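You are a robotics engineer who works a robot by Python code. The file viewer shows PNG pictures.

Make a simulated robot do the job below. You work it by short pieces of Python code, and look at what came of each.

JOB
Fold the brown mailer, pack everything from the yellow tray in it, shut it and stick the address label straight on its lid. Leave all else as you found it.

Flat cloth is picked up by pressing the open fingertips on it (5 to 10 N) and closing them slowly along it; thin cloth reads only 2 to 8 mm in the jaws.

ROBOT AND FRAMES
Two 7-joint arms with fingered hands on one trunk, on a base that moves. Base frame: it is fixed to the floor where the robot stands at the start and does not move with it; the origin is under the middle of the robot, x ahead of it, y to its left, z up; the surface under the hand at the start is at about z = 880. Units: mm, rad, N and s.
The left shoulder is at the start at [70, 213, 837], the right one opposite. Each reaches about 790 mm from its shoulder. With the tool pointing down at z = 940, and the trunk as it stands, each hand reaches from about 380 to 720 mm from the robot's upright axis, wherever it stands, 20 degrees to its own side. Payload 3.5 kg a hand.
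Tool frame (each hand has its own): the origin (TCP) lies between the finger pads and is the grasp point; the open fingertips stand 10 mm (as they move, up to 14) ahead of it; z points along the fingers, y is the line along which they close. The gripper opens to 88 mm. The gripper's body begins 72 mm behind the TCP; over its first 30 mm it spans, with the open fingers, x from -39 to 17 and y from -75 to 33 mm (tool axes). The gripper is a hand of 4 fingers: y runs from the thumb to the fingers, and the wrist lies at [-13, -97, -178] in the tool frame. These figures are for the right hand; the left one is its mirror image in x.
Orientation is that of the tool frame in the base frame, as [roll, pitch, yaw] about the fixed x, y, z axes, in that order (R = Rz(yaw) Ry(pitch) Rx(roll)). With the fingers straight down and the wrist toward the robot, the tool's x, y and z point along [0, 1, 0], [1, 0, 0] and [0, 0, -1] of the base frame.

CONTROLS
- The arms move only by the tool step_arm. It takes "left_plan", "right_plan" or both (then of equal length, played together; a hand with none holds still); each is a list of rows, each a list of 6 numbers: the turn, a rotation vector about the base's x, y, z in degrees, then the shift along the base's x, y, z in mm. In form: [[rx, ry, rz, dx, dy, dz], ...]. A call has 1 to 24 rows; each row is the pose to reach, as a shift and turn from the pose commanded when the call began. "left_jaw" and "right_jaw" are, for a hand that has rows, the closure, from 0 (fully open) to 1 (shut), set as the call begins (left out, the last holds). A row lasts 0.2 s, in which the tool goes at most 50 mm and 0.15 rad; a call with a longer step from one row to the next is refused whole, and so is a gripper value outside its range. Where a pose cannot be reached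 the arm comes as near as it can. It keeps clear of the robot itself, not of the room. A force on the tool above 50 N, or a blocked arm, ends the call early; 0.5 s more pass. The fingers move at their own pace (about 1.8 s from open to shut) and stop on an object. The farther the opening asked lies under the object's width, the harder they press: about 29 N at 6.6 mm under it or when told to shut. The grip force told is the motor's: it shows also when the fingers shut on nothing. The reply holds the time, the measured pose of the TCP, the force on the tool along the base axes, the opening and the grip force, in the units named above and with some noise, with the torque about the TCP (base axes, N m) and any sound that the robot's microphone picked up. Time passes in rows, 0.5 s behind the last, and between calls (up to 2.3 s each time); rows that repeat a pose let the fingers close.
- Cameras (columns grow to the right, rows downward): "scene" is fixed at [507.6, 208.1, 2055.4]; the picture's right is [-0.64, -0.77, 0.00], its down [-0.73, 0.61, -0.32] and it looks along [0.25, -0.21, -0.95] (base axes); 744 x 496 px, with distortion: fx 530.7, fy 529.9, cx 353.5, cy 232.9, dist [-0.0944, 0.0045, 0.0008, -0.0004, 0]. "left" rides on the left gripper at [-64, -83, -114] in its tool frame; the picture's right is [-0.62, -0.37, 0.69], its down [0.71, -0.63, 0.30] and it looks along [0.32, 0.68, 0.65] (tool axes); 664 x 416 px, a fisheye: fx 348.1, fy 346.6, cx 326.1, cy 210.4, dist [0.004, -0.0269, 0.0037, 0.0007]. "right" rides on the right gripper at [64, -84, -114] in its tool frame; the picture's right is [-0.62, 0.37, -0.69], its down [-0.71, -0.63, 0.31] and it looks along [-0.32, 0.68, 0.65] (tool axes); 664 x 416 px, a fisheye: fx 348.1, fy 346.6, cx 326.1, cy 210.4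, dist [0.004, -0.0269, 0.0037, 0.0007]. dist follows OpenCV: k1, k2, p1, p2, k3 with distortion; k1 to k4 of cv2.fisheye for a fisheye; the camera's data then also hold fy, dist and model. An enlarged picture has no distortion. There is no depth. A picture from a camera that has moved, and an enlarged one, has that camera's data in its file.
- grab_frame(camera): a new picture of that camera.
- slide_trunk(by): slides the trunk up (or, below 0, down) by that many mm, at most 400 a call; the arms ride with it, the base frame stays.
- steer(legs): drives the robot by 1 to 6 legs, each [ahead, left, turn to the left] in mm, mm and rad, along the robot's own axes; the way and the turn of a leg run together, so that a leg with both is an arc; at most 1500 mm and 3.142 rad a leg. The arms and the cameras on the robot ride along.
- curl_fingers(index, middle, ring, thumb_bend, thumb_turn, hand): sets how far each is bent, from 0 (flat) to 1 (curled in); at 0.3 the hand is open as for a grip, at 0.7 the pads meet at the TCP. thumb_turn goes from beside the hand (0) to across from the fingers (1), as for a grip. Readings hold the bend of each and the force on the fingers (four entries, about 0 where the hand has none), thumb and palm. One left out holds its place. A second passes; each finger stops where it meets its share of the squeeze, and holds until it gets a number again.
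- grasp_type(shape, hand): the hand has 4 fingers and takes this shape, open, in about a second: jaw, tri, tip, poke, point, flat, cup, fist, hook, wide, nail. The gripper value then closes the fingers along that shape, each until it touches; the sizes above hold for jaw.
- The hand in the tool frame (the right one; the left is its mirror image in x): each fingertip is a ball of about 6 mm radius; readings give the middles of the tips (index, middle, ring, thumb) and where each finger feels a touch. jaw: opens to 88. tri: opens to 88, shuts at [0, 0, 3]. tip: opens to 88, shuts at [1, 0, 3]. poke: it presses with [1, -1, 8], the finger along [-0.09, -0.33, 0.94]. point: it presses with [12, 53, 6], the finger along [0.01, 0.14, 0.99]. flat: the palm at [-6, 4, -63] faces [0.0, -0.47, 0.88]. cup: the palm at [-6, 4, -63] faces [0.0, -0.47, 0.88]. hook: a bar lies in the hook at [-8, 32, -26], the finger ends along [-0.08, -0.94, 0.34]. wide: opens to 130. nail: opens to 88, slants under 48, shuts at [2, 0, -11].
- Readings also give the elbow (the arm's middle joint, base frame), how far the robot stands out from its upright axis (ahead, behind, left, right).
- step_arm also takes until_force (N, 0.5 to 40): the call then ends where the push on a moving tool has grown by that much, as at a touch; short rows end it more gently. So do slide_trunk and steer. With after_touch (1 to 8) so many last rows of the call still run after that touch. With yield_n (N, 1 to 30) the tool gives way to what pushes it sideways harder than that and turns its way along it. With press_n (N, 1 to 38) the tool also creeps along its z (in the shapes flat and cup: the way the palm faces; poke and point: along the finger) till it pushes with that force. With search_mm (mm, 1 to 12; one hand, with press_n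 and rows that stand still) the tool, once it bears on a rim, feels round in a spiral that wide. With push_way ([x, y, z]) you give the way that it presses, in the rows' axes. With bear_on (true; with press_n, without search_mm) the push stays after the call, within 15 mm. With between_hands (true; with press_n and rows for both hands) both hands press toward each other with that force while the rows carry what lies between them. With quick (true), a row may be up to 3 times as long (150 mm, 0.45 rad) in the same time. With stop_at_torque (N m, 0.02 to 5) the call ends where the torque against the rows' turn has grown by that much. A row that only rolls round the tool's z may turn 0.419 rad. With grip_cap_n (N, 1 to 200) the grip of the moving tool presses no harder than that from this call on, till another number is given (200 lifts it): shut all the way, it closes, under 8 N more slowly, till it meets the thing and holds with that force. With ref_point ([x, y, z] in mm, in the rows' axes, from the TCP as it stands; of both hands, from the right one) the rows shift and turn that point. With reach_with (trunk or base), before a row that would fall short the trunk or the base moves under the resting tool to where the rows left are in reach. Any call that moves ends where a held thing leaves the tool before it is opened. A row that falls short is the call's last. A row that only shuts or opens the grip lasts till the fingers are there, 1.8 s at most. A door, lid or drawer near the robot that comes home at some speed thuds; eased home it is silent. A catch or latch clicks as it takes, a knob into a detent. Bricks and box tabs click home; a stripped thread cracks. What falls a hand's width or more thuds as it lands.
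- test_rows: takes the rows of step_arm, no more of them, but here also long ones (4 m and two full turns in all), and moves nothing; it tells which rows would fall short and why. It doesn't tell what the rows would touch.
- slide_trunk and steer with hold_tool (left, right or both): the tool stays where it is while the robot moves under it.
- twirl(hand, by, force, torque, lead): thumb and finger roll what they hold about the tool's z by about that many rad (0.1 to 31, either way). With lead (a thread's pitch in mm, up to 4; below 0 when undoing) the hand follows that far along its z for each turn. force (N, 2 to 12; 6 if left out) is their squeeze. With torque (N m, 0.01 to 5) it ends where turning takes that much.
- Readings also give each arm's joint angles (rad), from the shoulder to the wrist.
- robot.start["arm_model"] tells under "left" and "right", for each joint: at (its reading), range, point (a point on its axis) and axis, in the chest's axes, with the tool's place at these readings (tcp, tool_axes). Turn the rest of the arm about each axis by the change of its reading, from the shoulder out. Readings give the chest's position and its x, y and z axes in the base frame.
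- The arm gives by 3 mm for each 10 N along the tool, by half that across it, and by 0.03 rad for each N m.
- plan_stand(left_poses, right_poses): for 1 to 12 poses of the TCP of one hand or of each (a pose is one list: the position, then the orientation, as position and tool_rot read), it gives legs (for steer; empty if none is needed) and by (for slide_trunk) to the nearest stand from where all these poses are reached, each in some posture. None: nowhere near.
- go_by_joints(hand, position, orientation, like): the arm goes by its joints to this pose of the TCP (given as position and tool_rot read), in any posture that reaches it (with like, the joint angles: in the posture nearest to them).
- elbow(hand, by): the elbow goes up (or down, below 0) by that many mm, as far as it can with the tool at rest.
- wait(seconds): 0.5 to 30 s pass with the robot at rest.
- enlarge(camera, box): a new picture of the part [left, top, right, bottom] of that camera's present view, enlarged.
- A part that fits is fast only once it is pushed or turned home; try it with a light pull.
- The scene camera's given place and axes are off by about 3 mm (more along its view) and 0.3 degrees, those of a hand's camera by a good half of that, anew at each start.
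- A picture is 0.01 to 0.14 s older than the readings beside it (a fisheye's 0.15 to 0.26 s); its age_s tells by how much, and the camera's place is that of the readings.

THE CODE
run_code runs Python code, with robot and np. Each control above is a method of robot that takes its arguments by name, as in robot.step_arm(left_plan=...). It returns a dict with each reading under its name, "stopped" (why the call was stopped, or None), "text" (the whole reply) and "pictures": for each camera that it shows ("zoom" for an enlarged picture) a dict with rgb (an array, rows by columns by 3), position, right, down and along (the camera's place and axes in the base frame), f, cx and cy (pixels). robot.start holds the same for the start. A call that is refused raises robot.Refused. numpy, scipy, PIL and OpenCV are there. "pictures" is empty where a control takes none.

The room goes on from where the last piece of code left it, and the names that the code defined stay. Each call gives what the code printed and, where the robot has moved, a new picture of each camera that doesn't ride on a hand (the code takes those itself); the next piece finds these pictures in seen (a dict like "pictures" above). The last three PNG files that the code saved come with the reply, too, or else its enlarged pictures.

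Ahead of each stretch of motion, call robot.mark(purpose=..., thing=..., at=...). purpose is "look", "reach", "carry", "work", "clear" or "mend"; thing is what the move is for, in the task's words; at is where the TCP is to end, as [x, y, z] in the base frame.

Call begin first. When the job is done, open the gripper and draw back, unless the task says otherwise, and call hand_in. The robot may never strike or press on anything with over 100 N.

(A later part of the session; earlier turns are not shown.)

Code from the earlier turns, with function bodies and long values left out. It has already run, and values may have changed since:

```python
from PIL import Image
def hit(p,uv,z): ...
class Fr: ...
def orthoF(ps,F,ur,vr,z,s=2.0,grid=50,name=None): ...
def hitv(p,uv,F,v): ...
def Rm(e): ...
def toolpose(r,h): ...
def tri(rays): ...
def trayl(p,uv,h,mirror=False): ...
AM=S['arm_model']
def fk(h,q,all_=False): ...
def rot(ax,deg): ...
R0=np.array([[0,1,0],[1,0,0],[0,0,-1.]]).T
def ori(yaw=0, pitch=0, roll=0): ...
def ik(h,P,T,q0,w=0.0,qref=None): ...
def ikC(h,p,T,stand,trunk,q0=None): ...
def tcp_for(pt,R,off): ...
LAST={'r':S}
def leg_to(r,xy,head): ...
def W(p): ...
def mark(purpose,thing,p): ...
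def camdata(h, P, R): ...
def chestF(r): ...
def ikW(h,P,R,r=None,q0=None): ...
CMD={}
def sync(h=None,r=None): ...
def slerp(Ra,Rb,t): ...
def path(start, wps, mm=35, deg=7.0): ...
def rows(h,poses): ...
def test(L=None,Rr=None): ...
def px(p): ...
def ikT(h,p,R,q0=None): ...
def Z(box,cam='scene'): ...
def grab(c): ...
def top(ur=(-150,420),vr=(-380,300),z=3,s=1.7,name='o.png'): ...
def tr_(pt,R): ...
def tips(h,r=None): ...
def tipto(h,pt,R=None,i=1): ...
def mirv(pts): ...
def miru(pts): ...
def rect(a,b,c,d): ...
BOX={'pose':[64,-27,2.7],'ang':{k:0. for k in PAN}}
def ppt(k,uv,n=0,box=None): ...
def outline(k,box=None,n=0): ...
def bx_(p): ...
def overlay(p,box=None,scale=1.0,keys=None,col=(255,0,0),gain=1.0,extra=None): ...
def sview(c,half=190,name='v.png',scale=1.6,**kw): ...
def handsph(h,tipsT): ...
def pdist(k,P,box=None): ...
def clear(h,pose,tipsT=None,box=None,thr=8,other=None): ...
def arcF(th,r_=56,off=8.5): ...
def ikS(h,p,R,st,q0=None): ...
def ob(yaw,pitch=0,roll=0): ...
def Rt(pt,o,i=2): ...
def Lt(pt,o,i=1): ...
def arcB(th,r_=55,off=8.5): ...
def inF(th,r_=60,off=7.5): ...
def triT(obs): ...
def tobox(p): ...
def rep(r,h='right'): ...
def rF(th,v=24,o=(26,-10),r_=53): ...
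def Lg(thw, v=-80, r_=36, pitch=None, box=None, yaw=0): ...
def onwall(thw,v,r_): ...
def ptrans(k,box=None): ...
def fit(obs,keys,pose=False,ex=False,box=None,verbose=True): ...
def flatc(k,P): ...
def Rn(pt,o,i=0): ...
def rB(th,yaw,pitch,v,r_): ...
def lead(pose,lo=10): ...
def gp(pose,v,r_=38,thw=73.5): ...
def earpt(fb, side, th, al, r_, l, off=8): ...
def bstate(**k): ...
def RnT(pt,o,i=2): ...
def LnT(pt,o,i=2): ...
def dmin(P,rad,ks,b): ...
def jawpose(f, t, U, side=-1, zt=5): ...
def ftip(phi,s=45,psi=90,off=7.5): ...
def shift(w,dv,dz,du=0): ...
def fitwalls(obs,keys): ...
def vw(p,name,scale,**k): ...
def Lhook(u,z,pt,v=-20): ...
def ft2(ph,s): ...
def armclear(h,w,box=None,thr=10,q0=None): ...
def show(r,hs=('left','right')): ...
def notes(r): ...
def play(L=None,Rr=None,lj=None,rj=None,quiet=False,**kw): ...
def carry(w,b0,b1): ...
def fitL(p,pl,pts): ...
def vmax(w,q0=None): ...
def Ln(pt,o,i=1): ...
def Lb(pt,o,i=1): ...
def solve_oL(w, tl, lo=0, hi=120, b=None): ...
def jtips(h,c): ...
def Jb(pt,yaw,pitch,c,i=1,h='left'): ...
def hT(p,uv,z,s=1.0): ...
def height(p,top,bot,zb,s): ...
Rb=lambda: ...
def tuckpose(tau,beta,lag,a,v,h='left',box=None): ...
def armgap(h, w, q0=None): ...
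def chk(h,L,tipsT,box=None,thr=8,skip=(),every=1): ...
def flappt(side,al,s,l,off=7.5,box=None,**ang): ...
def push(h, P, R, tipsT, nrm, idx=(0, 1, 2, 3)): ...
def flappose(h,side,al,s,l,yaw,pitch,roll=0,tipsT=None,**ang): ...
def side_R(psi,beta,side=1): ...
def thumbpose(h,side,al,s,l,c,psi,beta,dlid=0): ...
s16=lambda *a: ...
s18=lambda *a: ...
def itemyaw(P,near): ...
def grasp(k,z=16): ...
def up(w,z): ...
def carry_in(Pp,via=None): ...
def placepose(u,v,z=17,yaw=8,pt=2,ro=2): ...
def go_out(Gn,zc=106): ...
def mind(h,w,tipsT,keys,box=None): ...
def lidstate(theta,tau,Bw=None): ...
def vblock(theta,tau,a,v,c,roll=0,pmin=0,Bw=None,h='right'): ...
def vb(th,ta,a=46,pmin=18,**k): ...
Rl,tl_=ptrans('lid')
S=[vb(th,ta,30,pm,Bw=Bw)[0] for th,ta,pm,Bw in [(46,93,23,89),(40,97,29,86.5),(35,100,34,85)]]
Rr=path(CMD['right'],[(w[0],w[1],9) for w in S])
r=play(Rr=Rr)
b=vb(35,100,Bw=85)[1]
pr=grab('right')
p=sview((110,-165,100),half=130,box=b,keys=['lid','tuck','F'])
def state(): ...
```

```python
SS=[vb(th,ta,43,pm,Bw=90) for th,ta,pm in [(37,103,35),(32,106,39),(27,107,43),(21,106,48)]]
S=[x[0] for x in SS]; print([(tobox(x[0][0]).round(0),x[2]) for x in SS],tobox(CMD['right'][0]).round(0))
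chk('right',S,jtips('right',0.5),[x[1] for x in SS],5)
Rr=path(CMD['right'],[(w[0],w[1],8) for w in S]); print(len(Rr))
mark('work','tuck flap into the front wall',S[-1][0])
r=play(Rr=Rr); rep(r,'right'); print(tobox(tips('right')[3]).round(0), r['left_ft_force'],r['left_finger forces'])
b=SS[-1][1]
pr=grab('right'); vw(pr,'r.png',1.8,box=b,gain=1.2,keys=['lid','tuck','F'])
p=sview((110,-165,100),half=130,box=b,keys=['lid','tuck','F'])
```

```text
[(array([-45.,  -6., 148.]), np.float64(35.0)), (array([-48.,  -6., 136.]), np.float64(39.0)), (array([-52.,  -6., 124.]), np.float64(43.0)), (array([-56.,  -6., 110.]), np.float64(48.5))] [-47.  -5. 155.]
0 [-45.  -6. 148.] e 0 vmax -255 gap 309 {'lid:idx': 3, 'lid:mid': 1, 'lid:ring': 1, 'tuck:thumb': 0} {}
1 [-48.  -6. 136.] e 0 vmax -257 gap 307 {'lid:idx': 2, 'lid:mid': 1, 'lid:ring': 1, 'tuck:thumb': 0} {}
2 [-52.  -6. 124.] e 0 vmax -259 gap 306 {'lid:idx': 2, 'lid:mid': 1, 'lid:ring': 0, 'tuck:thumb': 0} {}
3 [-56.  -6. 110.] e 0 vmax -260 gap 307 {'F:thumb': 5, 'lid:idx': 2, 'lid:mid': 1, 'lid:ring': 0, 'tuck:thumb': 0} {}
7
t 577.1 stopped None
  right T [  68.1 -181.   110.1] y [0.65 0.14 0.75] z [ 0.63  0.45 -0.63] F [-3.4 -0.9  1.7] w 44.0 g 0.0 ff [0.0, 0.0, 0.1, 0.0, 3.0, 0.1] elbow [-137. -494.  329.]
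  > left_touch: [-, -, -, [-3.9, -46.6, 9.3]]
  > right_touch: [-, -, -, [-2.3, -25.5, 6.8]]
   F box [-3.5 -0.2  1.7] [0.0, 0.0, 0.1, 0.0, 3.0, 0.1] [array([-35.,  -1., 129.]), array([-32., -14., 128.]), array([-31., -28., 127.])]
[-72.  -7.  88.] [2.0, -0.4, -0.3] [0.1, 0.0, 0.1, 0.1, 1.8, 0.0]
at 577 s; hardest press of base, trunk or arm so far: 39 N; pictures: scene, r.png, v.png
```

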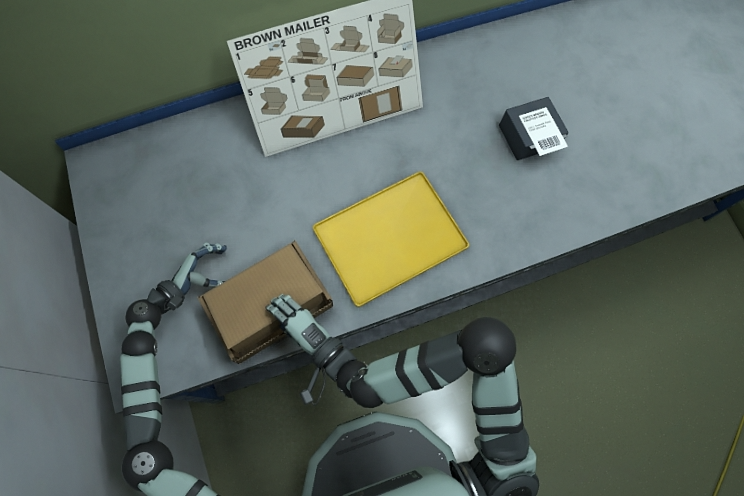

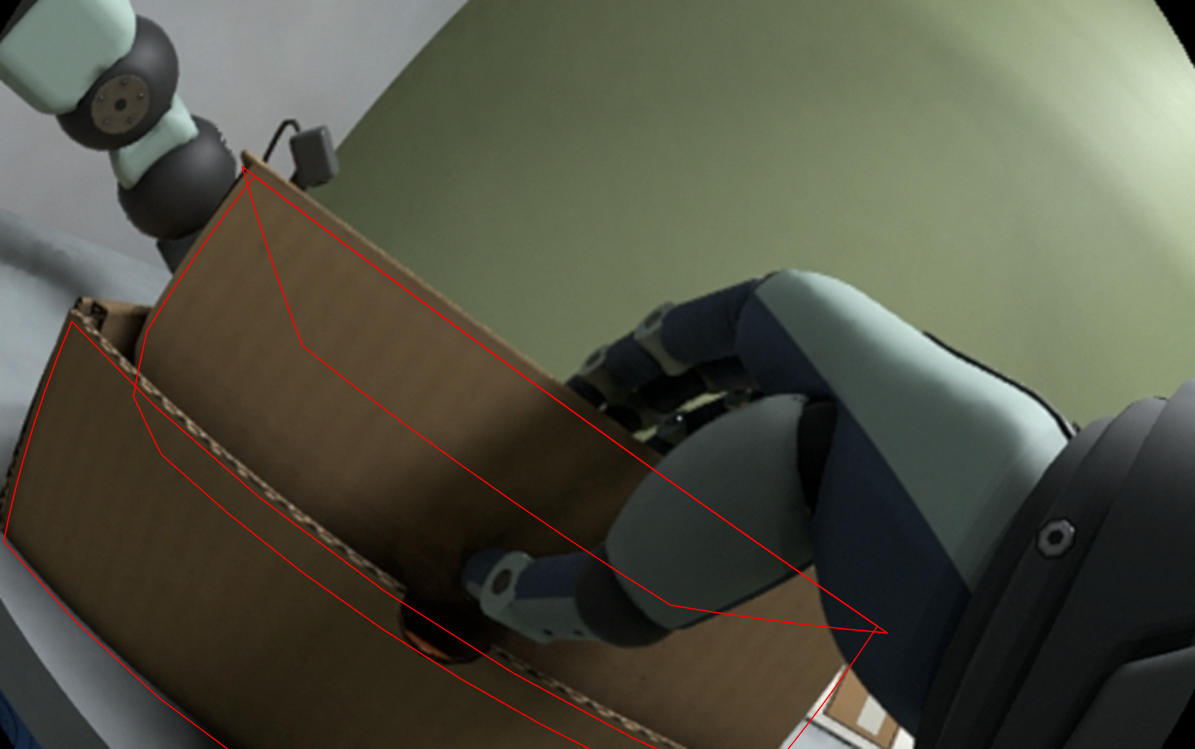

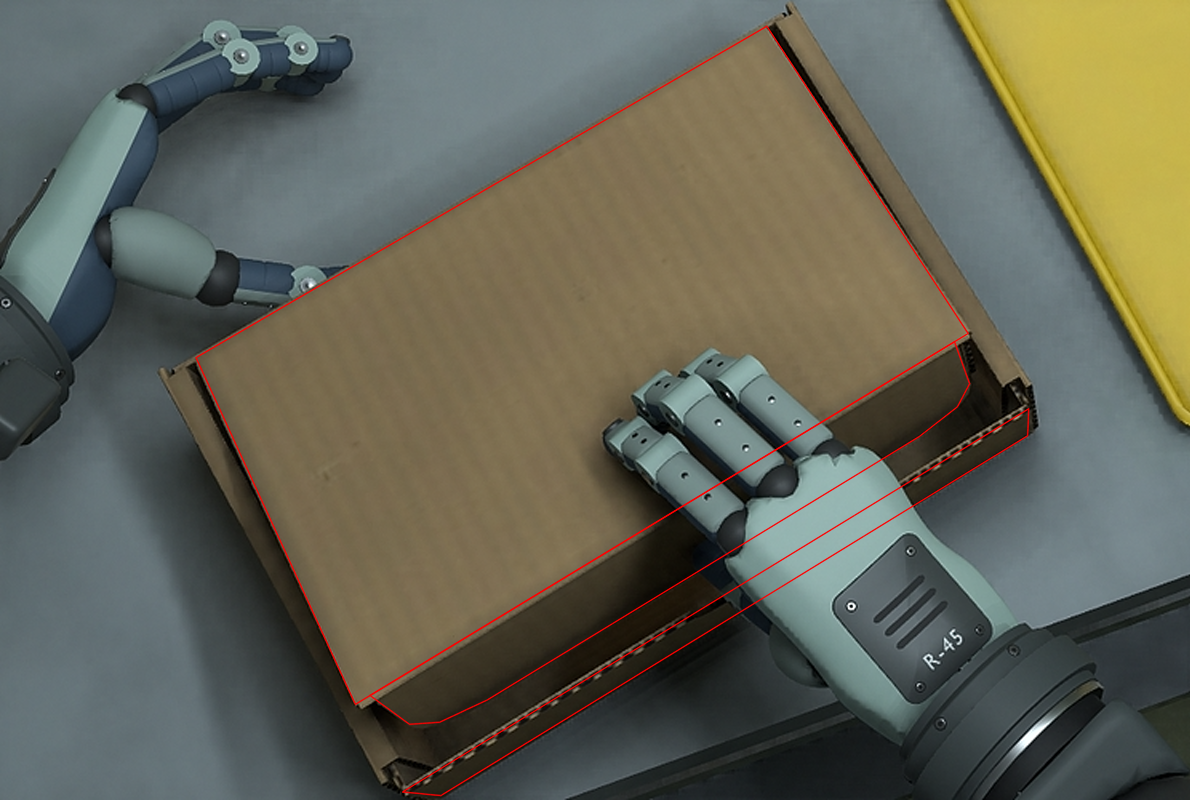

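```python
def lidpress(theta,s,pitch,v=-14,c=0.5,roll=14):
    b=lidstate(theta,95,90); R=Rb()@rot('v',-pitch)@rot('u',roll)@R0; tp=jtips('right',c)
    P=ppt('lid',(151.5+s,v),-7.5,b); n=P-ppt('lid',(151.5+s,v),-8.5,b); t=tp[:3]@R.T; i=1
    w=P-t[1]; d=((t+w-P)@n).max(); return (w-d*n,R),b
SS=[lidpress(20.5,122,41,roll=17),lidpress(18.5,128,30,roll=15),lidpress(15,131,21,roll=12),lidpress(9,131,20,roll=10),lidpress(3,131,20,roll=10)]
S=[x[0] for x in SS]; chk('right',S,jtips('right',0.5),[x[1] for x in SS],9)
print([tobox(w[0]+w[1]@jtips('right',0.5)[3]).round(0) for w in S])
Rr=path(CMD['right'],[(w[0],w[1],9) for w in S],deg=6); print(len(Rr))
E_=lidpress(-4,131,20,roll=10)[0]
mark('work','lid of the mailer (press it home)',E_[0])
r=play(Rr=Rr); rep(r,'right')
if not r['stopped'] and np.linalg.norm(r['right_ft_force'])<12:
    r=play(Rr=path(CMD['right'],[(E_[0],E_[1],4)]),until_force=7); rep(r,'right')
b=lidstate(0,88,90)
pr=grab('right'); vw(pr,'r.png',1.8,box=b,gain=1.2,keys=[])
pl=grab('left'); vw(pl,'l.png',1.8,box=b,gain=1.2,keys=[])
p=sview((110,-165,70),half=130,box=b,keys=['lid'])
```

```text
0 [-60.  -6. 113.] e 0 vmax -259 gap 306 {'F:thumb': 9, 'lid:idx': 2, 'lid:mid': 1, 'lid:ring': 0, 'tuck:thumb': -1} {}
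1 [-69.  -6. 115.] e 0 vmax -254 gap 304 {'lid:idx': 3, 'lid:mid': 0, 'lid:ring': 0} {}
2 [-76.  -6. 112.] e 0 vmax -246 gap 299 {'lid:idx': 2, 'lid:mid': 0, 'lid:ring': 0} {}
3 [-80.  -6.  99.] e 0 vmax -242 gap 291 {'lid:idx': 2, 'lid:mid': 0, 'lid:ring': 0} {}
4 [-82.  -6.  86.] e 0 vmax -242 gap 289 {'lid:idx': 2, 'lid:mid': 0, 'lid:ring': 0} {}
[array([-80.,  -6.,  92.]), array([-93.,  -6.,  99.]), array([-102.,   -5.,  100.]), array([-106.,   -5.,   87.]), array([-108.,   -5.,   74.])]
10
t 579.6 stopped None
  right T [  41.7 -186.3   83.5] y [0.92 0.2  0.35] z [ 0.3   0.24 -0.92] F [ 1.1 -0.   2.1] w 43.6 g 0.1 ff [0.0, 1.8, 0.0, 0.0, 0.1, 0.0] elbow [-158. -488.  348.]
  > right_touch: [-, [-13.7, 25.5, 10.6], -, -]
   F box [ 1.  -0.3  2.1] [0.0, 1.8, 0.0, 0.0, 0.1, 0.0] [array([-55.,  -1.,  90.]), array([-56., -15.,  89.]), array([-54., -28.,  90.])]
t 581.2 stopped stopped in row 5 (right hand): the force on the tool changed by as much as was asked; the commanded pose now lies on the row's line, as far along as the tool got
  right T [  43.9 -184.9   77. ] y [0.92 0.2  0.35] z [ 0.3   0.24 -0.92] F [-0.6 -0.4  2.3] w 43.8 g 0.0 ff [0.0, 2.2, 0.0, 0.0, 0.0, 0.0] elbow [-156. -483.  350.]
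  > right_touch: [-, [-12.4, 26.9, 10.0], -, -]
  !! stopped in row 5 (right hand): the force on the tool changed by as much as was asked; the commanded pose now lies on the row's line, as far along as the tool got
   F box [-0.7 -0.3  2.3] [0.0, 2.2, 0.0, 0.0, 0.0, 0.0] [array([-53.,   0.,  83.]), array([-52., -14.,  82.]), array([-52., -27.,  83.])]
at 581 s; hardest press of base, trunk or arm so far: 39 N; pictures: scene, r.png, l.png, v.png
```

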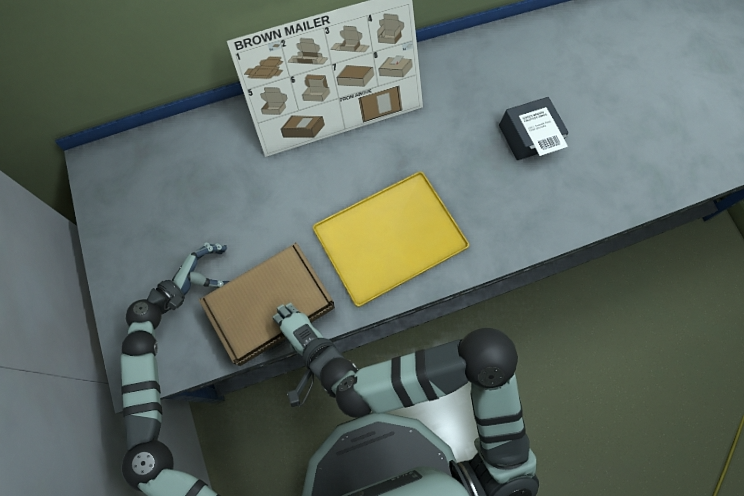

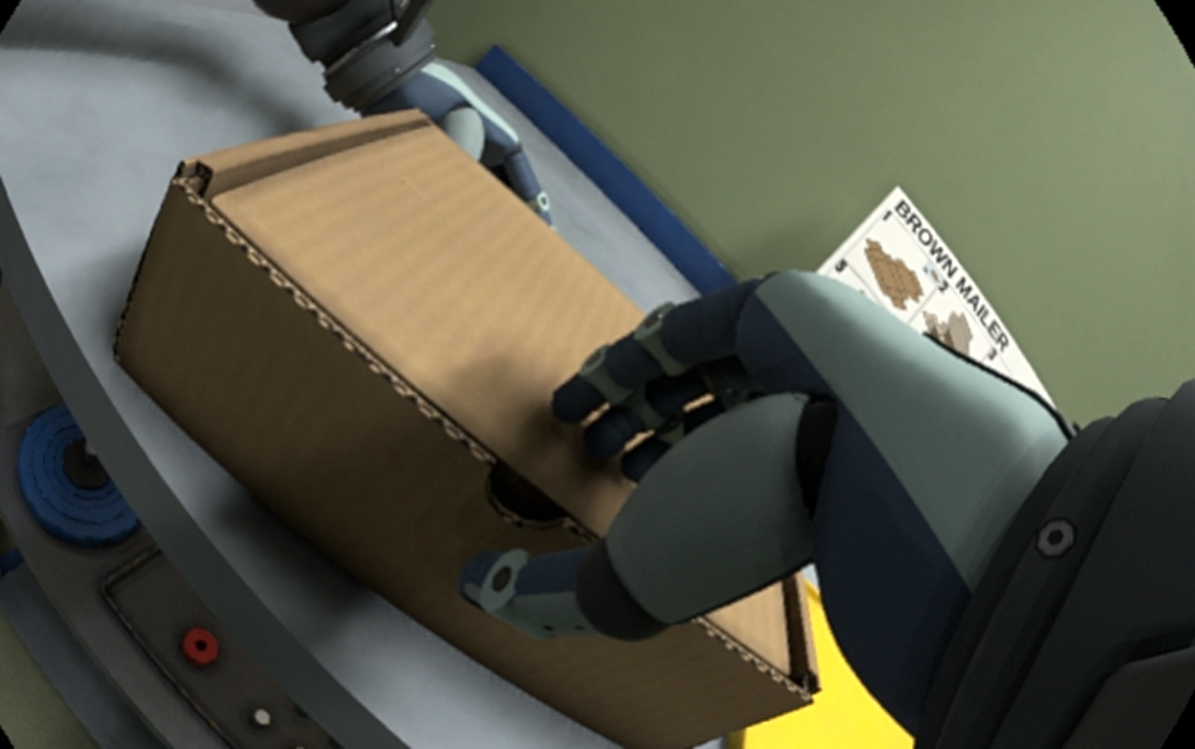

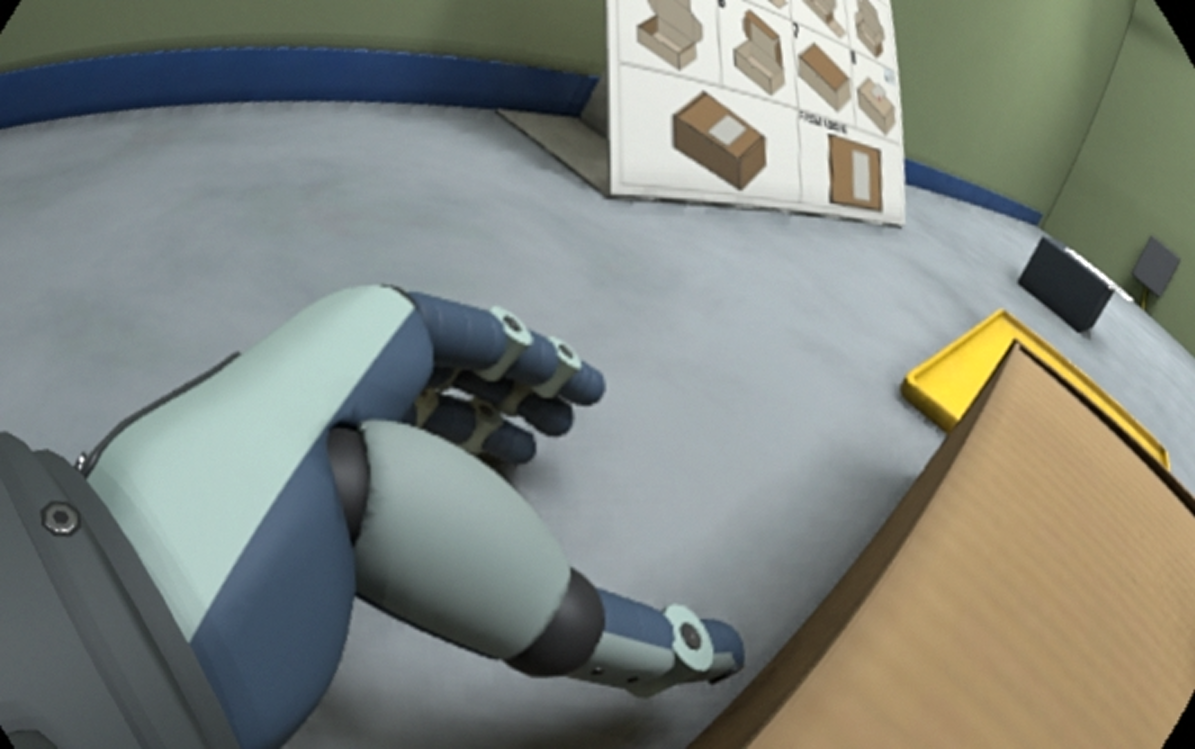

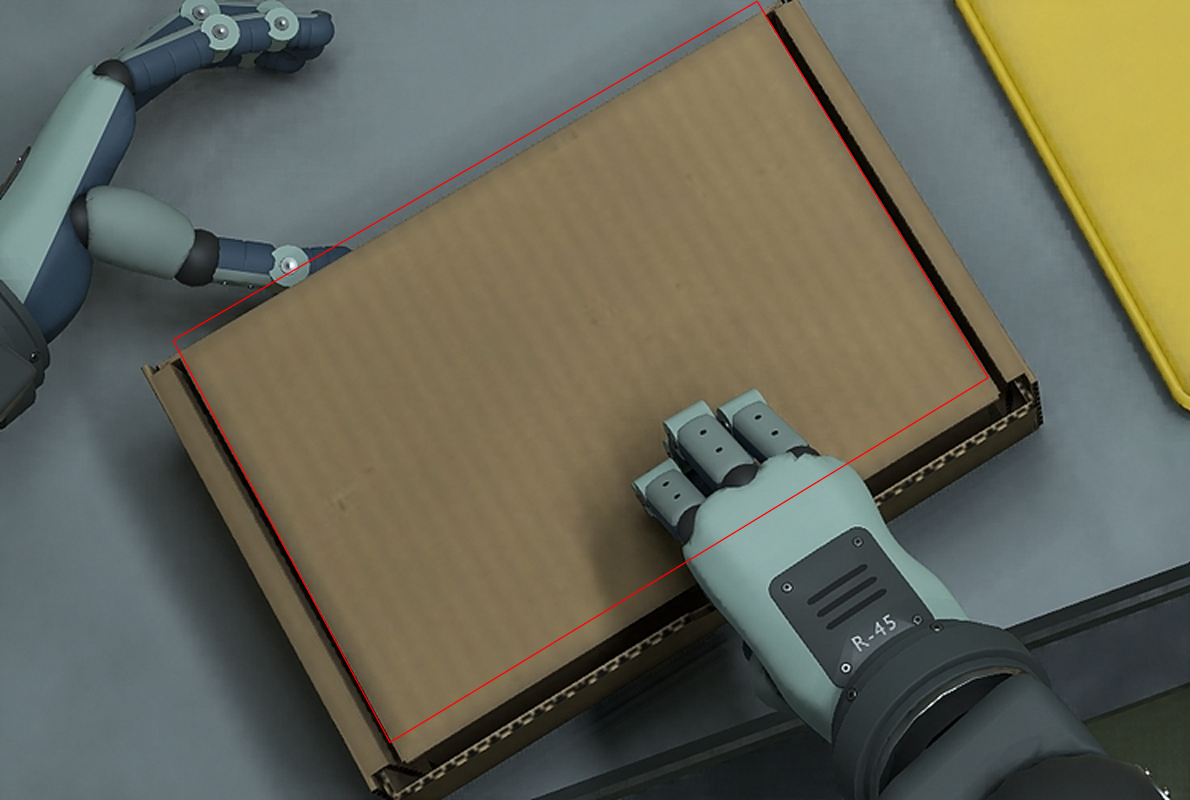

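```python
BOX['ang'].update(B=91,lid=90,tuck=88)
fit([(p,'oR',(78,-194.5),s16(795,-2)),(p,'oL',(78,194.5),s16(144,369)),(p,'oR',(-78,-194.5),s16(1035,381)),(p,'oL',(-78,194.5),s16(372,783)),
     (p,'lid',(300.5,108),s16(404,762)),(p,'lid',(300.5,-108),s16(998,398)),(p,'lid',(151.5,-108),s16(766,13)),(p,'lid',(151.5,108),s16(183,358))],['B'],pose=True)
pp=Z([490,90,580,165]); Image.fromarray(pp['rgb']).resize((int(pp['rgb'].shape[1]*1.6),int(pp['rgb'].shape[0]*1.6)),Image.BICUBIC).save('v.png'); print(pp['rgb'].shape)
for yaw in (0,-10,-20,-30):
    o=[]
    for P,R in [(np.array([236,-902,73.]),ori(yaw,58)),(np.array([236,-902,73.]),ori(yaw,66)),(bx_((-48,-20,108)),ob(yaw,74))]:
        q,e,pts=ikT('right',P,R); o.append((round(e),q.round(1).tolist(),pts[3].round(0).tolist()))
    print(yaw); [print('   ',x) for x in o]
```

```text
{'B': 91.5} [ 116.1 -163.9   12.3] dz,pitch,roll(right up) [0 0 0] res mm [-2.1 -2.2  1.1 -1.5 -0.8  1.5  0.9  1.8 -0.3 -0.1  0.5 -0.5  0.3  1.3 -0.2 -0.3]
(500, 744, 3)
0
    (0, [1.4, 1.0, 1.7, 0.3, -0.2, -0.7, -1.6], [-173.0, -706.0, 103.0])
    (1, [1.3, 0.9, 2.2, 0.2, -0.0, -0.8, -1.9], [-165.0, -697.0, 96.0])
    (52, [2.5, -0.4, 0.8, 2.0, 1.4, 1.1, 1.0], [-178.0, -356.0, 331.0])
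-10
    (0, [1.7, 1.1, 0.7, 0.7, -0.6, -0.1, -1.0], [-204.0, -730.0, 138.0])
    (0, [1.5, 1.0, 0.8, 0.4, -0.8, 0.0, -0.8], [-187.0, -717.0, 103.0])
    (68, [2.5, -0.4, 0.9, 2.0, 1.4, 0.9, 0.9], [-187.0, -354.0, 338.0])
-20
    (0, [2.0, 1.0, 0.3, 0.9, -0.5, 0.3, -0.9], [-206.0, -728.0, 177.0])
    (0, [1.9, 0.9, 0.2, 0.8, -0.7, 0.5, -0.7], [-186.0, -717.0, 164.0])
    (86, [2.5, -0.4, 1.0, 1.9, 1.4, 0.8, 0.8], [-195.0, -354.0, 344.0])
-30
    (0, [2.1, 0.7, -0.2, 1.1, -0.3, 0.7, -0.4], [-167.0, -683.0, 227.0])
    (0, [2.0, 0.5, -0.4, 1.0, -0.1, 0.9, 0.1], [-129.0, -644.0, 215.0])
    (105, [2.6, -0.4, 1.0, 1.9, 1.4, 0.6, 0.7], [-202.0, -353.0, 350.0])
at 581 s; hardest press of base, trunk or arm so far: 39 N; pictures: v.png
```

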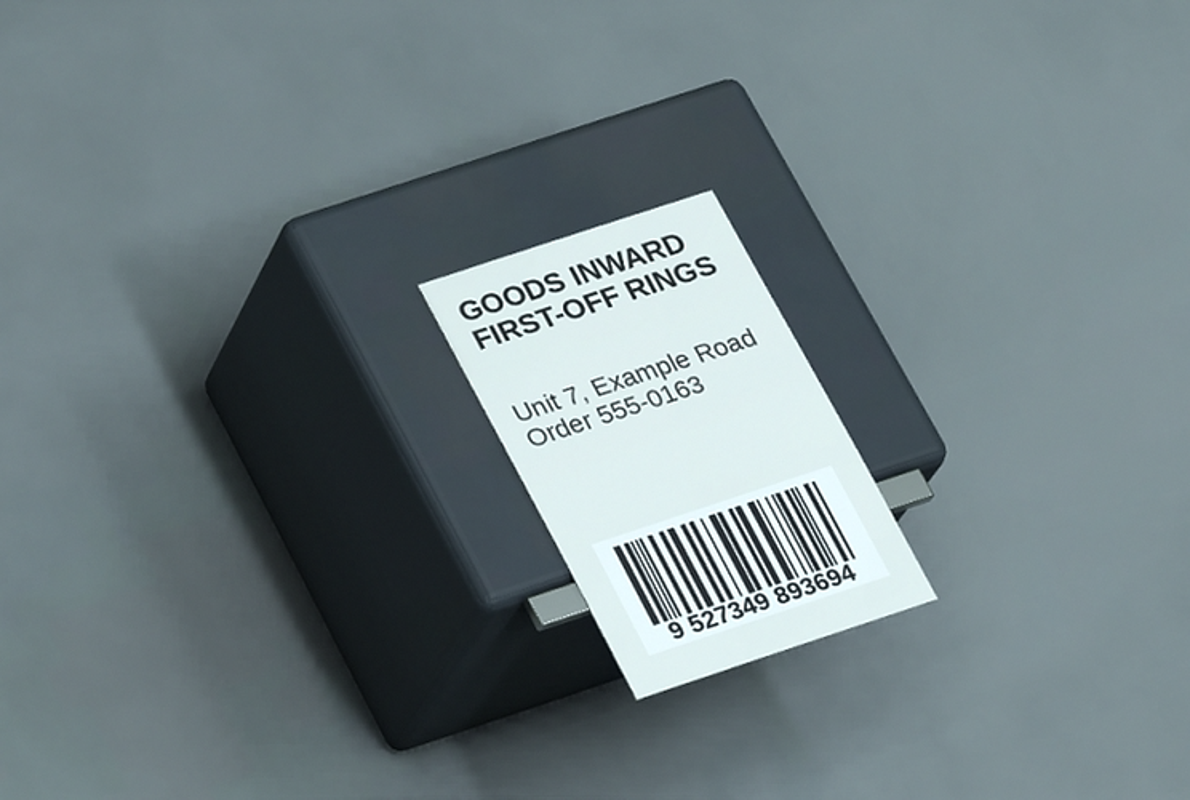

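```python
lab=np.array([hT(pp,q,73.5,1.6) for q in [(418,285),(712,190),(937,599),(637,699)]]); print(lab.round(1), itemyaw(lab,0))
print('strip',hT(pp,(541,627),71,1.6).round(0),hT(pp,(934,495),71,1.6).round(0),'body',hT(pp,(487,606),73,1.6).round(0),hT(pp,(392,751),0,1.6).round(0),hT(pp,(946,452),73,1.6).round(0))
```

```text
[[ 343.4 -865.1   73.5]
 [ 343.2 -941.    73.5]
 [ 229.3 -941.    73.5]
 [ 229.4 -865.4   73.5]] -0.03284500483032282
strip [ 254. -854.   71.] [ 254. -954.   71.] body [ 262. -844.   73.] [ 263. -844.    0.] [ 263. -961.   73.]
at 581 s; hardest press of base, trunk or arm so far: 39 N; pictures: none, as the robot has not moved
```

```python
rng=np.random.default_rng(0); lo_,hi_=np.array(AM['right']['range']).T
def best(h,P,R,st,n=7):
    out=[]
    for q0 in [np.array(LAST['r'][h+'_joint angles']),np.array([1.5,0.6,1.5,1.6,0,1.0,0.]),np.array([1.0,0.3,1.2,1.8,0,1.2,-1.]),np.array([0.6,0.1,0.9,1.6,-0.5,1,-1.2]),np.array([0.3,0,0.5,1.6,-0.8,0.5,-1.5])]:
        q,e,pts=ikS(h,P,R,st,q0); m=np.minimum(q-lo_,hi_-q).min(); out.append((round(e,1),-round(m,2),q.round(1).tolist(),pts[3].round(0).tolist()))
    return sorted(out,key=lambda x:(x[0]>1.0 and x[0],x[1]))
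def labelhand(P,yawL,tilt,gam): 
    return (np.array(P,float),rot('z',yawL)@rot('v',tilt)@rot('z',gam)@ori(0,90))
for st in [(-435,-271,0),(-535,-271,0),(-600,-271,0)]:
    for gam in (-12,0,15):
        for tilt in (18,32):
            w=labelhand(bx_((-46,-20,78+104*np.sin(np.radians(tilt)))),12.3,tilt,gam)
            print(st[0],gam,tilt,best('right',w[0],w[1],st)[0])
```

```text
-435 -12 18 (np.float64(0.0), np.float64(-0.07), [2.0, -0.0, 1.0, 2.0, -0.1, 1.9, -1.2], [-89.0, -454.0, 237.0])
-435 -12 32 (np.float64(0.0), np.float64(-0.19), [1.6, 0.2, 1.6, 2.0, 0.2, 1.8, -1.5], [-71.0, -501.0, 150.0])
-435 0 18 (np.float64(0.0), np.float64(-0.22), [2.0, 0.1, 1.1, 2.1, 0.3, 1.8, -0.7], [-92.0, -482.0, 248.0])
-435 0 32 (np.float64(0.0), np.float64(-0.4), [1.6, 0.3, 1.6, 2.1, 0.2, 1.6, -1.4], [-77.0, -539.0, 162.0])
-435 15 18 (np.float64(0.0), np.float64(-0.36), [2.2, -0.0, 0.8, 2.1, 0.6, 1.6, 0.0], [-126.0, -450.0, 307.0])
-435 15 32 (np.float64(0.0), np.float64(-0.38), [2.4, 0.0, 1.0, 2.1, 0.9, 1.2, 0.3], [-150.0, -472.0, 340.0])
-535 -12 18 (np.float64(0.0), np.float64(-0.39), [1.9, -0.0, 1.0, 1.6, 0.1, 1.6, -1.0], [-185.0, -457.0, 225.0])
-535 -12 32 (np.float64(0.0), np.float64(-0.54), [1.7, 0.2, 1.5, 1.7, 0.2, 1.5, -1.4], [-174.0, -501.0, 175.0])
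-535 0 18 (np.float64(0.0), np.float64(-0.35), [2.1, -0.1, 0.8, 1.7, 0.4, 1.5, -0.4], [-204.0, -446.0, 269.0])
-535 0 32 (np.float64(0.0), np.float64(-0.68), [1.6, 0.3, 1.5, 1.8, -0.2, 1.3, -1.7], [-176.0, -537.0, 155.0])
-535 15 18 (np.float64(0.0), np.float64(-0.48), [1.5, 0.3, 1.2, 1.7, -1.0, 0.8, -2.0], [-178.0, -545.0, 114.0])
-535 15 32 (np.float64(0.0), np.float64(-0.72), [1.7, 0.4, 1.3, 1.8, -0.2, 1.0, -1.4], [-187.0, -571.0, 179.0])
-600 -12 18 (np.float64(0.0), np.float64(-0.38), [1.6, -0.0, 1.1, 1.2, -1.0, 1.2, -2.1], [-238.0, -451.0, 126.0])
-600 -12 32 (np.float64(0.0), np.float64(-0.51), [1.6, 0.1, 1.5, 1.4, -0.1, 1.2, -1.7], [-236.0, -485.0, 155.0])
-600 0 18 (np.float64(0.0), np.float64(-0.51), [1.6, 0.1, 1.1, 1.3, -0.9, 1.0, -1.9], [-236.0, -489.0, 133.0])
-600 0 32 (np.float64(0.0), np.float64(-0.62), [1.6, 0.2, 1.5, 1.5, -0.1, 1.0, -1.6], [-238.0, -519.0, 154.0])
-600 15 18 (np.float64(0.0), np.float64(-0.64), [1.6, 0.2, 1.2, 1.4, -0.8, 0.7, -1.7], [-239.0, -526.0, 123.0])
-600 15 32 (np.float64(0.0), np.float64(-0.72), [1.7, 0.3, 1.4, 1.5, -0.2, 0.8, -1.4], [-244.0, -549.0, 159.0])
at 581 s; hardest press of base, trunk or arm so far: 39 N; pictures: none, as the robot has not moved
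```

```python
s=CMD['right']
Rr=path(s,[(s[0]+Rb()@[-2,0,14],None,7),(s[0]+Rb()@[-12,-25,55],None,26)])
mark('clear','lid of the mailer',Rr[-1][0])
r=play(Rr=Rr); sync('right')
b=lidstate(0,88,91)
pr=grab('right'); vw(pr,'r.png',1.8,box=b,gain=1.2,keys=[])
pl=grab('left'); vw(pl,'l.png',1.8,box=b,gain=1.2,keys=['lid'])
p=sview((115,-165,70),half=135,box=b,keys=['lid'])
```

```text
dev right [-2.   0.1 -1.9]
t 582.8 stopped None
  right T [  35.5 -211.8  130.1] y [0.92 0.2  0.35] z [ 0.3   0.24 -0.92] F [ 0.5 -0.1  0.4] w 44.1 g 0.2 ff [0.0, 0.0, 0.0, 0.0, 0.1, 0.0] elbow [-184. -521.  366.]
at 583 s; hardest press of base, trunk or arm so far: 39 N; pictures: scene, r.png, l.png, v.png
```

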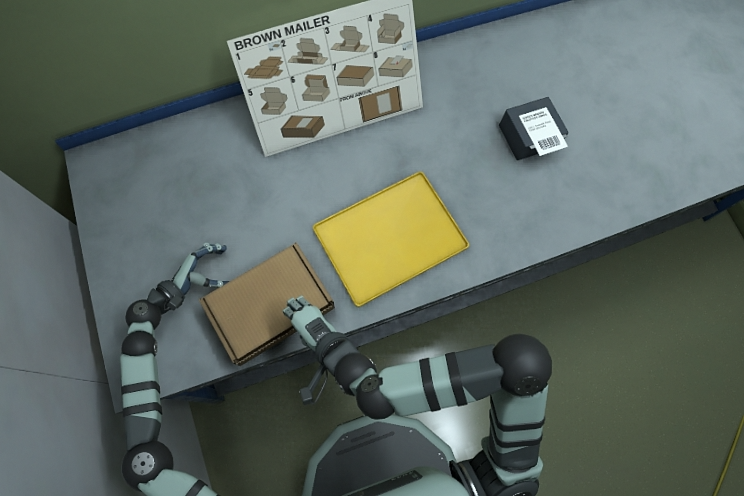

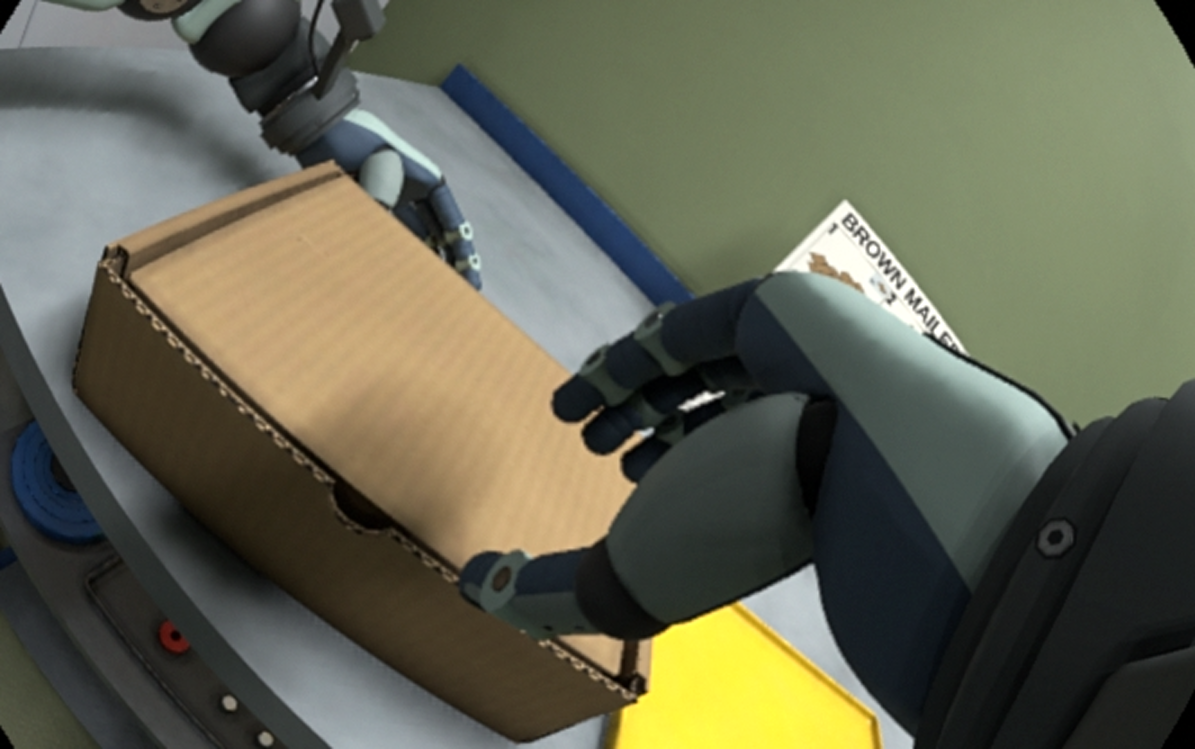

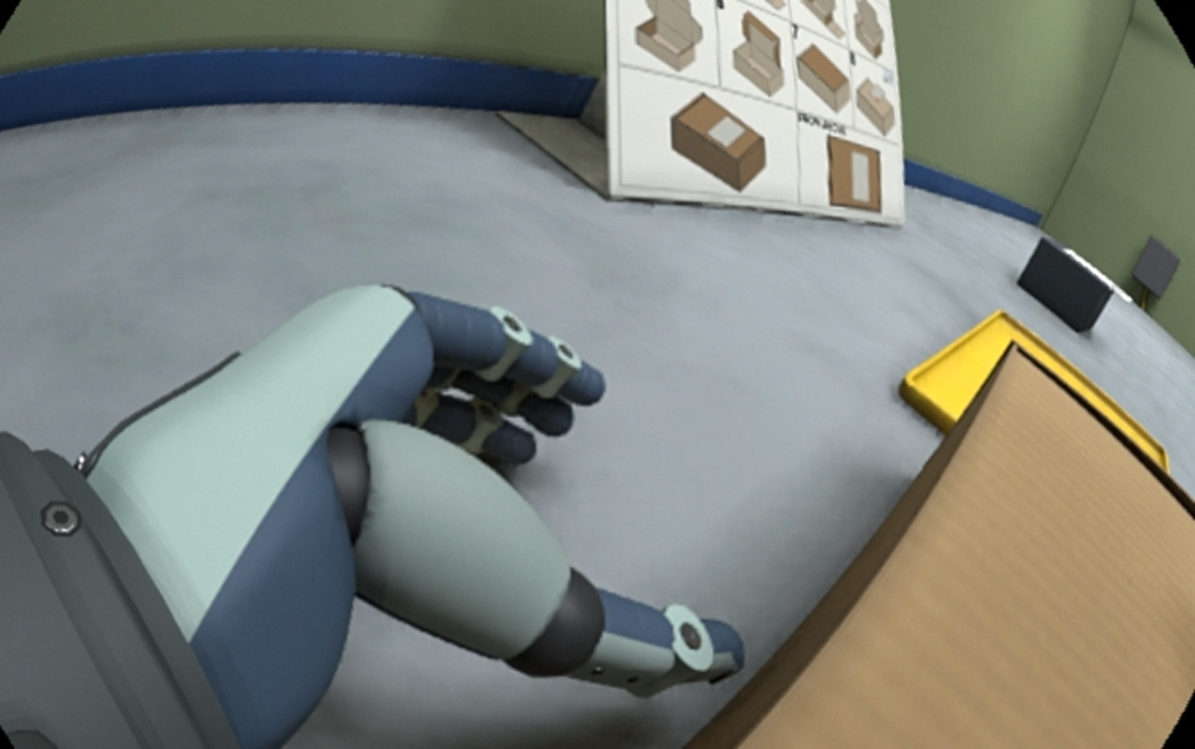

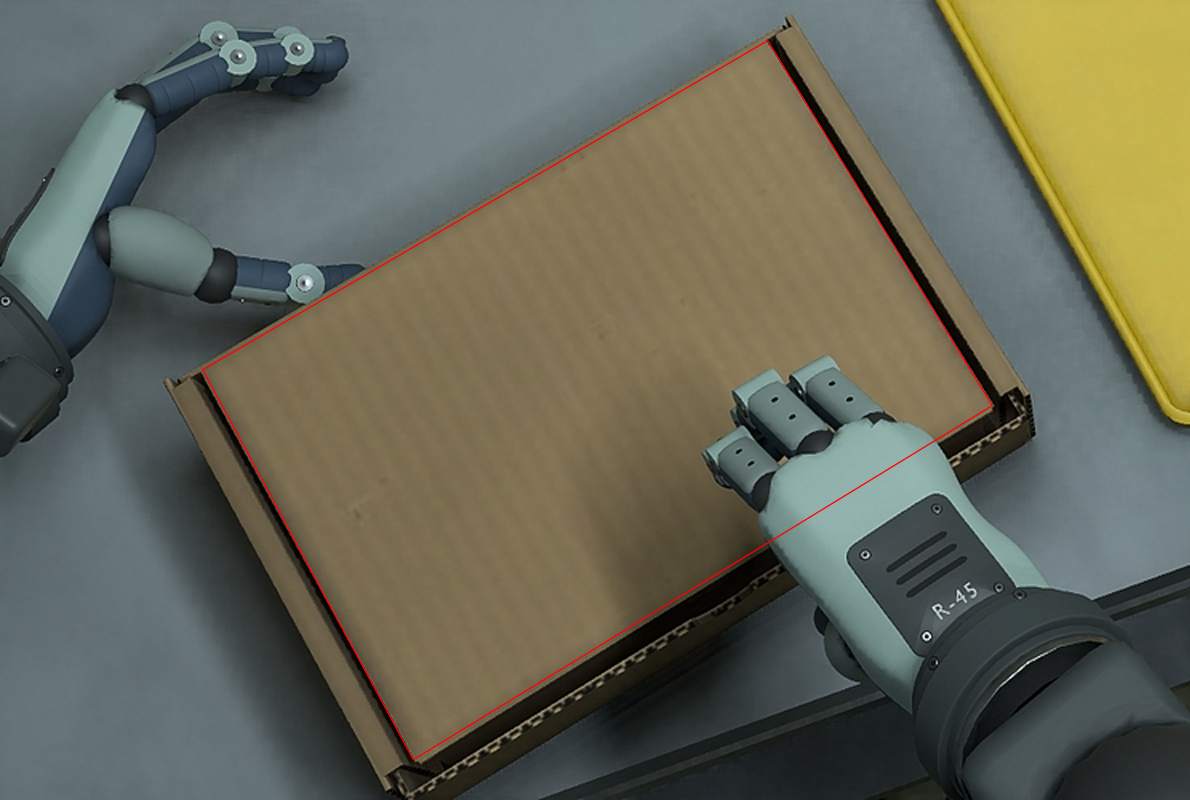

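```python
RL=ori(-5,62); GL=(np.array([240.5,-901,75.]),RL)
s=CMD['right']
RA=path(s,[(np.array([50,-420,165.]),slerp(s[1],RL,0.35),45),(np.array([115,-740,140.]),slerp(s[1],RL,0.8),45),(np.array([172,-880,96.]),RL,36),(np.array([200,-898,78.]),RL,18)])
q0=None
for i,w in enumerate(RA+[GL]):
    q,e,pts=ikT('right',w[0],w[1],q0); q0=q
    if i%2==0 or i>=len(RA)-1: print(i,w[0].round(0),round(e),q.round(1),pts[3].round(0),(w[0]+w[1]@[-13,-97,-178]).round(0))
sl=CMD['left']; WL=(bx_((40,105,150)),ob(-72,10))
LA=path(sl,[(bx_((146,66,62)),sl[1],14),(bx_((125,112,135)),slerp(sl[1],WL[1],0.4),26),WL],mm=26)
chk('left',LA,jtips('left',0.3),thr=8,every=2); print(len(RA),len(LA))
t=test(L=LA,Rr=RA+[GL])
PL=labelhand(bx_((-46,-20,78+104*np.sin(np.radians(24)))),12.3,24,-5)
t=test(Rr=[RA[7],RA[-1],GL,(GL[0]+[0,0,90],RL),(np.array([120,-600,190.]),RL),(PL[0]+[0,-60,60],PL[1]),PL])
```

```text
0 [  38. -253.  137.] 0 [2.5 0.3 1.3 2.1 1.  0.3 0.1] [-191. -553.  366.] [-108. -323.  259.]
2 [  44. -337.  151.] 0 [2.6 0.6 1.2 2.3 1.1 0.4 0. ] [-219. -624.  350.] [-118. -396.  258.]
4 [  50. -420.  165.] 0 [ 2.6  0.9  1.2  2.4  1.1  0.5 -0.2] [-254. -696.  307.] [-126. -469.  255.]
6 [  66. -500.  159.] 0 [ 2.6  1.2  1.1  2.4  0.9  0.5 -0.6] [-290. -751.  231.] [-118. -540.  234.]
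8 [  82. -580.  152.] 0 [ 2.6  1.5  1.1  2.3  0.7  0.5 -1.1] [-331. -774.  158.] [-109. -611.  213.]
10 [  99. -660.  146.] 0 [ 2.5  1.7  1.   2.1  0.5  0.4 -1.4] [-360. -776.  114.] [ -98. -681.  190.]
12 [ 115. -740.  140.] 0 [ 2.5  1.8  0.9  1.9  0.3  0.2 -1.6] [-370. -774.  100.] [ -86. -752.  168.]
14 [ 138. -796.  122.] 0 [ 2.4  1.7  0.8  1.7  0.   0.1 -1.6] [-357. -775.  112.] [ -65. -801.  138.]
16 [ 161. -852.  105.] 0 [ 2.3  1.5  0.7  1.4 -0.3 -0.1 -1.5] [-323. -774.  140.] [ -42. -851.  109.]
18 [ 181. -886.   90.] 0 [ 2.   1.3  0.7  1.1 -0.6 -0.1 -1.2] [-274. -763.  148.] [ -22. -881.   88.]
20 [ 200. -898.   78.] 0 [ 1.7  1.2  0.8  0.8 -0.7 -0.1 -1.1] [-238. -749.  135.] [  -3. -893.   76.]
21 [ 240. -901.   75.] 0 [ 1.4  1.   1.4  0.3 -0.6 -0.4 -1.2] [-179. -708.   92.] [  37. -896.   73.]
0 [135.  50.  44.] e 0 vmax 121 gap 324 {} {}
2 [146.  66.  62.] e 0 vmax 115 gap 317 {} {}
4 [138.  84.  91.] e 0 vmax 124 gap 308 {} {}
6 [129. 103. 120.] e 0 vmax 134 gap 299 {} {}
8 [113. 111. 137.] e 0 vmax 129 gap 301 {} {}
10 [ 89. 109. 141.] e 0 vmax 116 gap 306 {} {}
12 [ 64. 107. 146.] e 0 vmax 117 gap 299 {} {}
14 [ 40. 105. 150.] e 0 vmax 113 gap 284 {} {}
21 15
every row is in reach
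left fingertips at the last pose, as now bent (base frame): [[860.0, 260.0, 1031.0], [874.0, 263.0, 1032.0], [888.0, 265.0, 1035.0], [850.0, 342.0, 1017.0]]
right fingertips at the last pose, as now bent (base frame): [[684.0, -534.0, 978.0], [677.0, -546.0, 979.0], [669.0, -558.0, 980.0], [657.0, -527.0, 929.0]]
every row is in reach
right fingertips at the last pose, as now bent (base frame): [[772.0, 192.0, 1025.0], [769.0, 179.0, 1025.0], [763.0, 166.0, 1027.0], [748.0, 191.0, 974.0]]
at 583 s; hardest press of base, trunk or arm so far: 39 N; pictures: scene
```

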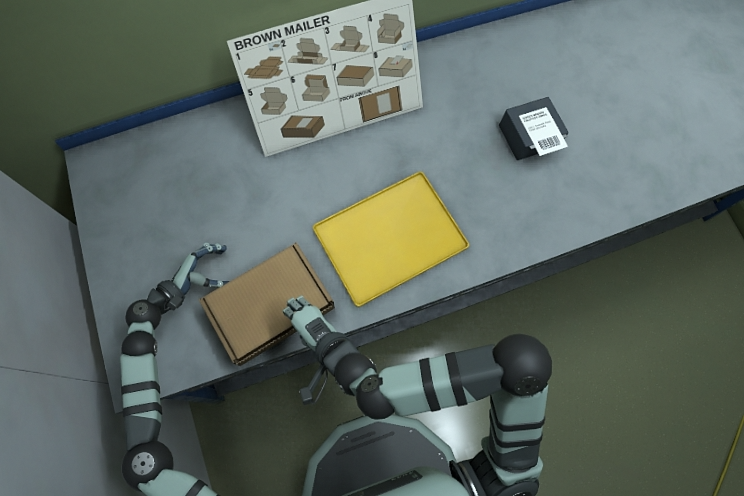

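```python
RL=ori(-7,62); GL=(np.array([240.5,-900,75.]),RL)
RA=path(s,[(np.array([55,-420,165.]),slerp(s[1],RL,0.35),45),(np.array([118,-740,140.]),slerp(s[1],RL,0.8),45),(np.array([172,-878,96.]),RL,36),(np.array([202,-896,78.]),RL,18)])
mark('reach','address label',GL[0])
r=play(L=LA,Rr=RA,rj=0.62,lj=0.6)
pr=grab('right'); vw(pr,'r.png',1.8,keys=[],extra=list(lab)+list(tips('right')))
p=sview((240,-900,70),half=100,keys=[],extra=list(lab)+list(tips('right')))
```

```text
dev left [ 1.7 -1.3 -2.7]
   dev right [ 3.3 -3.  -0.8]
t 588.1 stopped None
  left T [134.6 -54.2 147.3] y [ 0.5  -0.85  0.17] z [ 0.09 -0.15 -0.98] F [0.3 0.4 0.7] w 34.5 g 0.0 ff [0.0, 0.0, 0.0, 0.1, 0.0, 0.0] elbow [-211.  115.  326.]
  right T [ 205.3 -899.    77.2] y [ 0.47 -0.06  0.88] z [ 0.87 -0.11 -0.48] F [ 0.8  0.8 -0.3] w 32.8 g 0.0 ff [0.0, 0.0, 0.0, 0.1, 0.0, 0.0] elbow [-236. -752.  148.]
at 588 s; hardest press of base, trunk or arm so far: 39 N; pictures: scene, r.png, v.png
```

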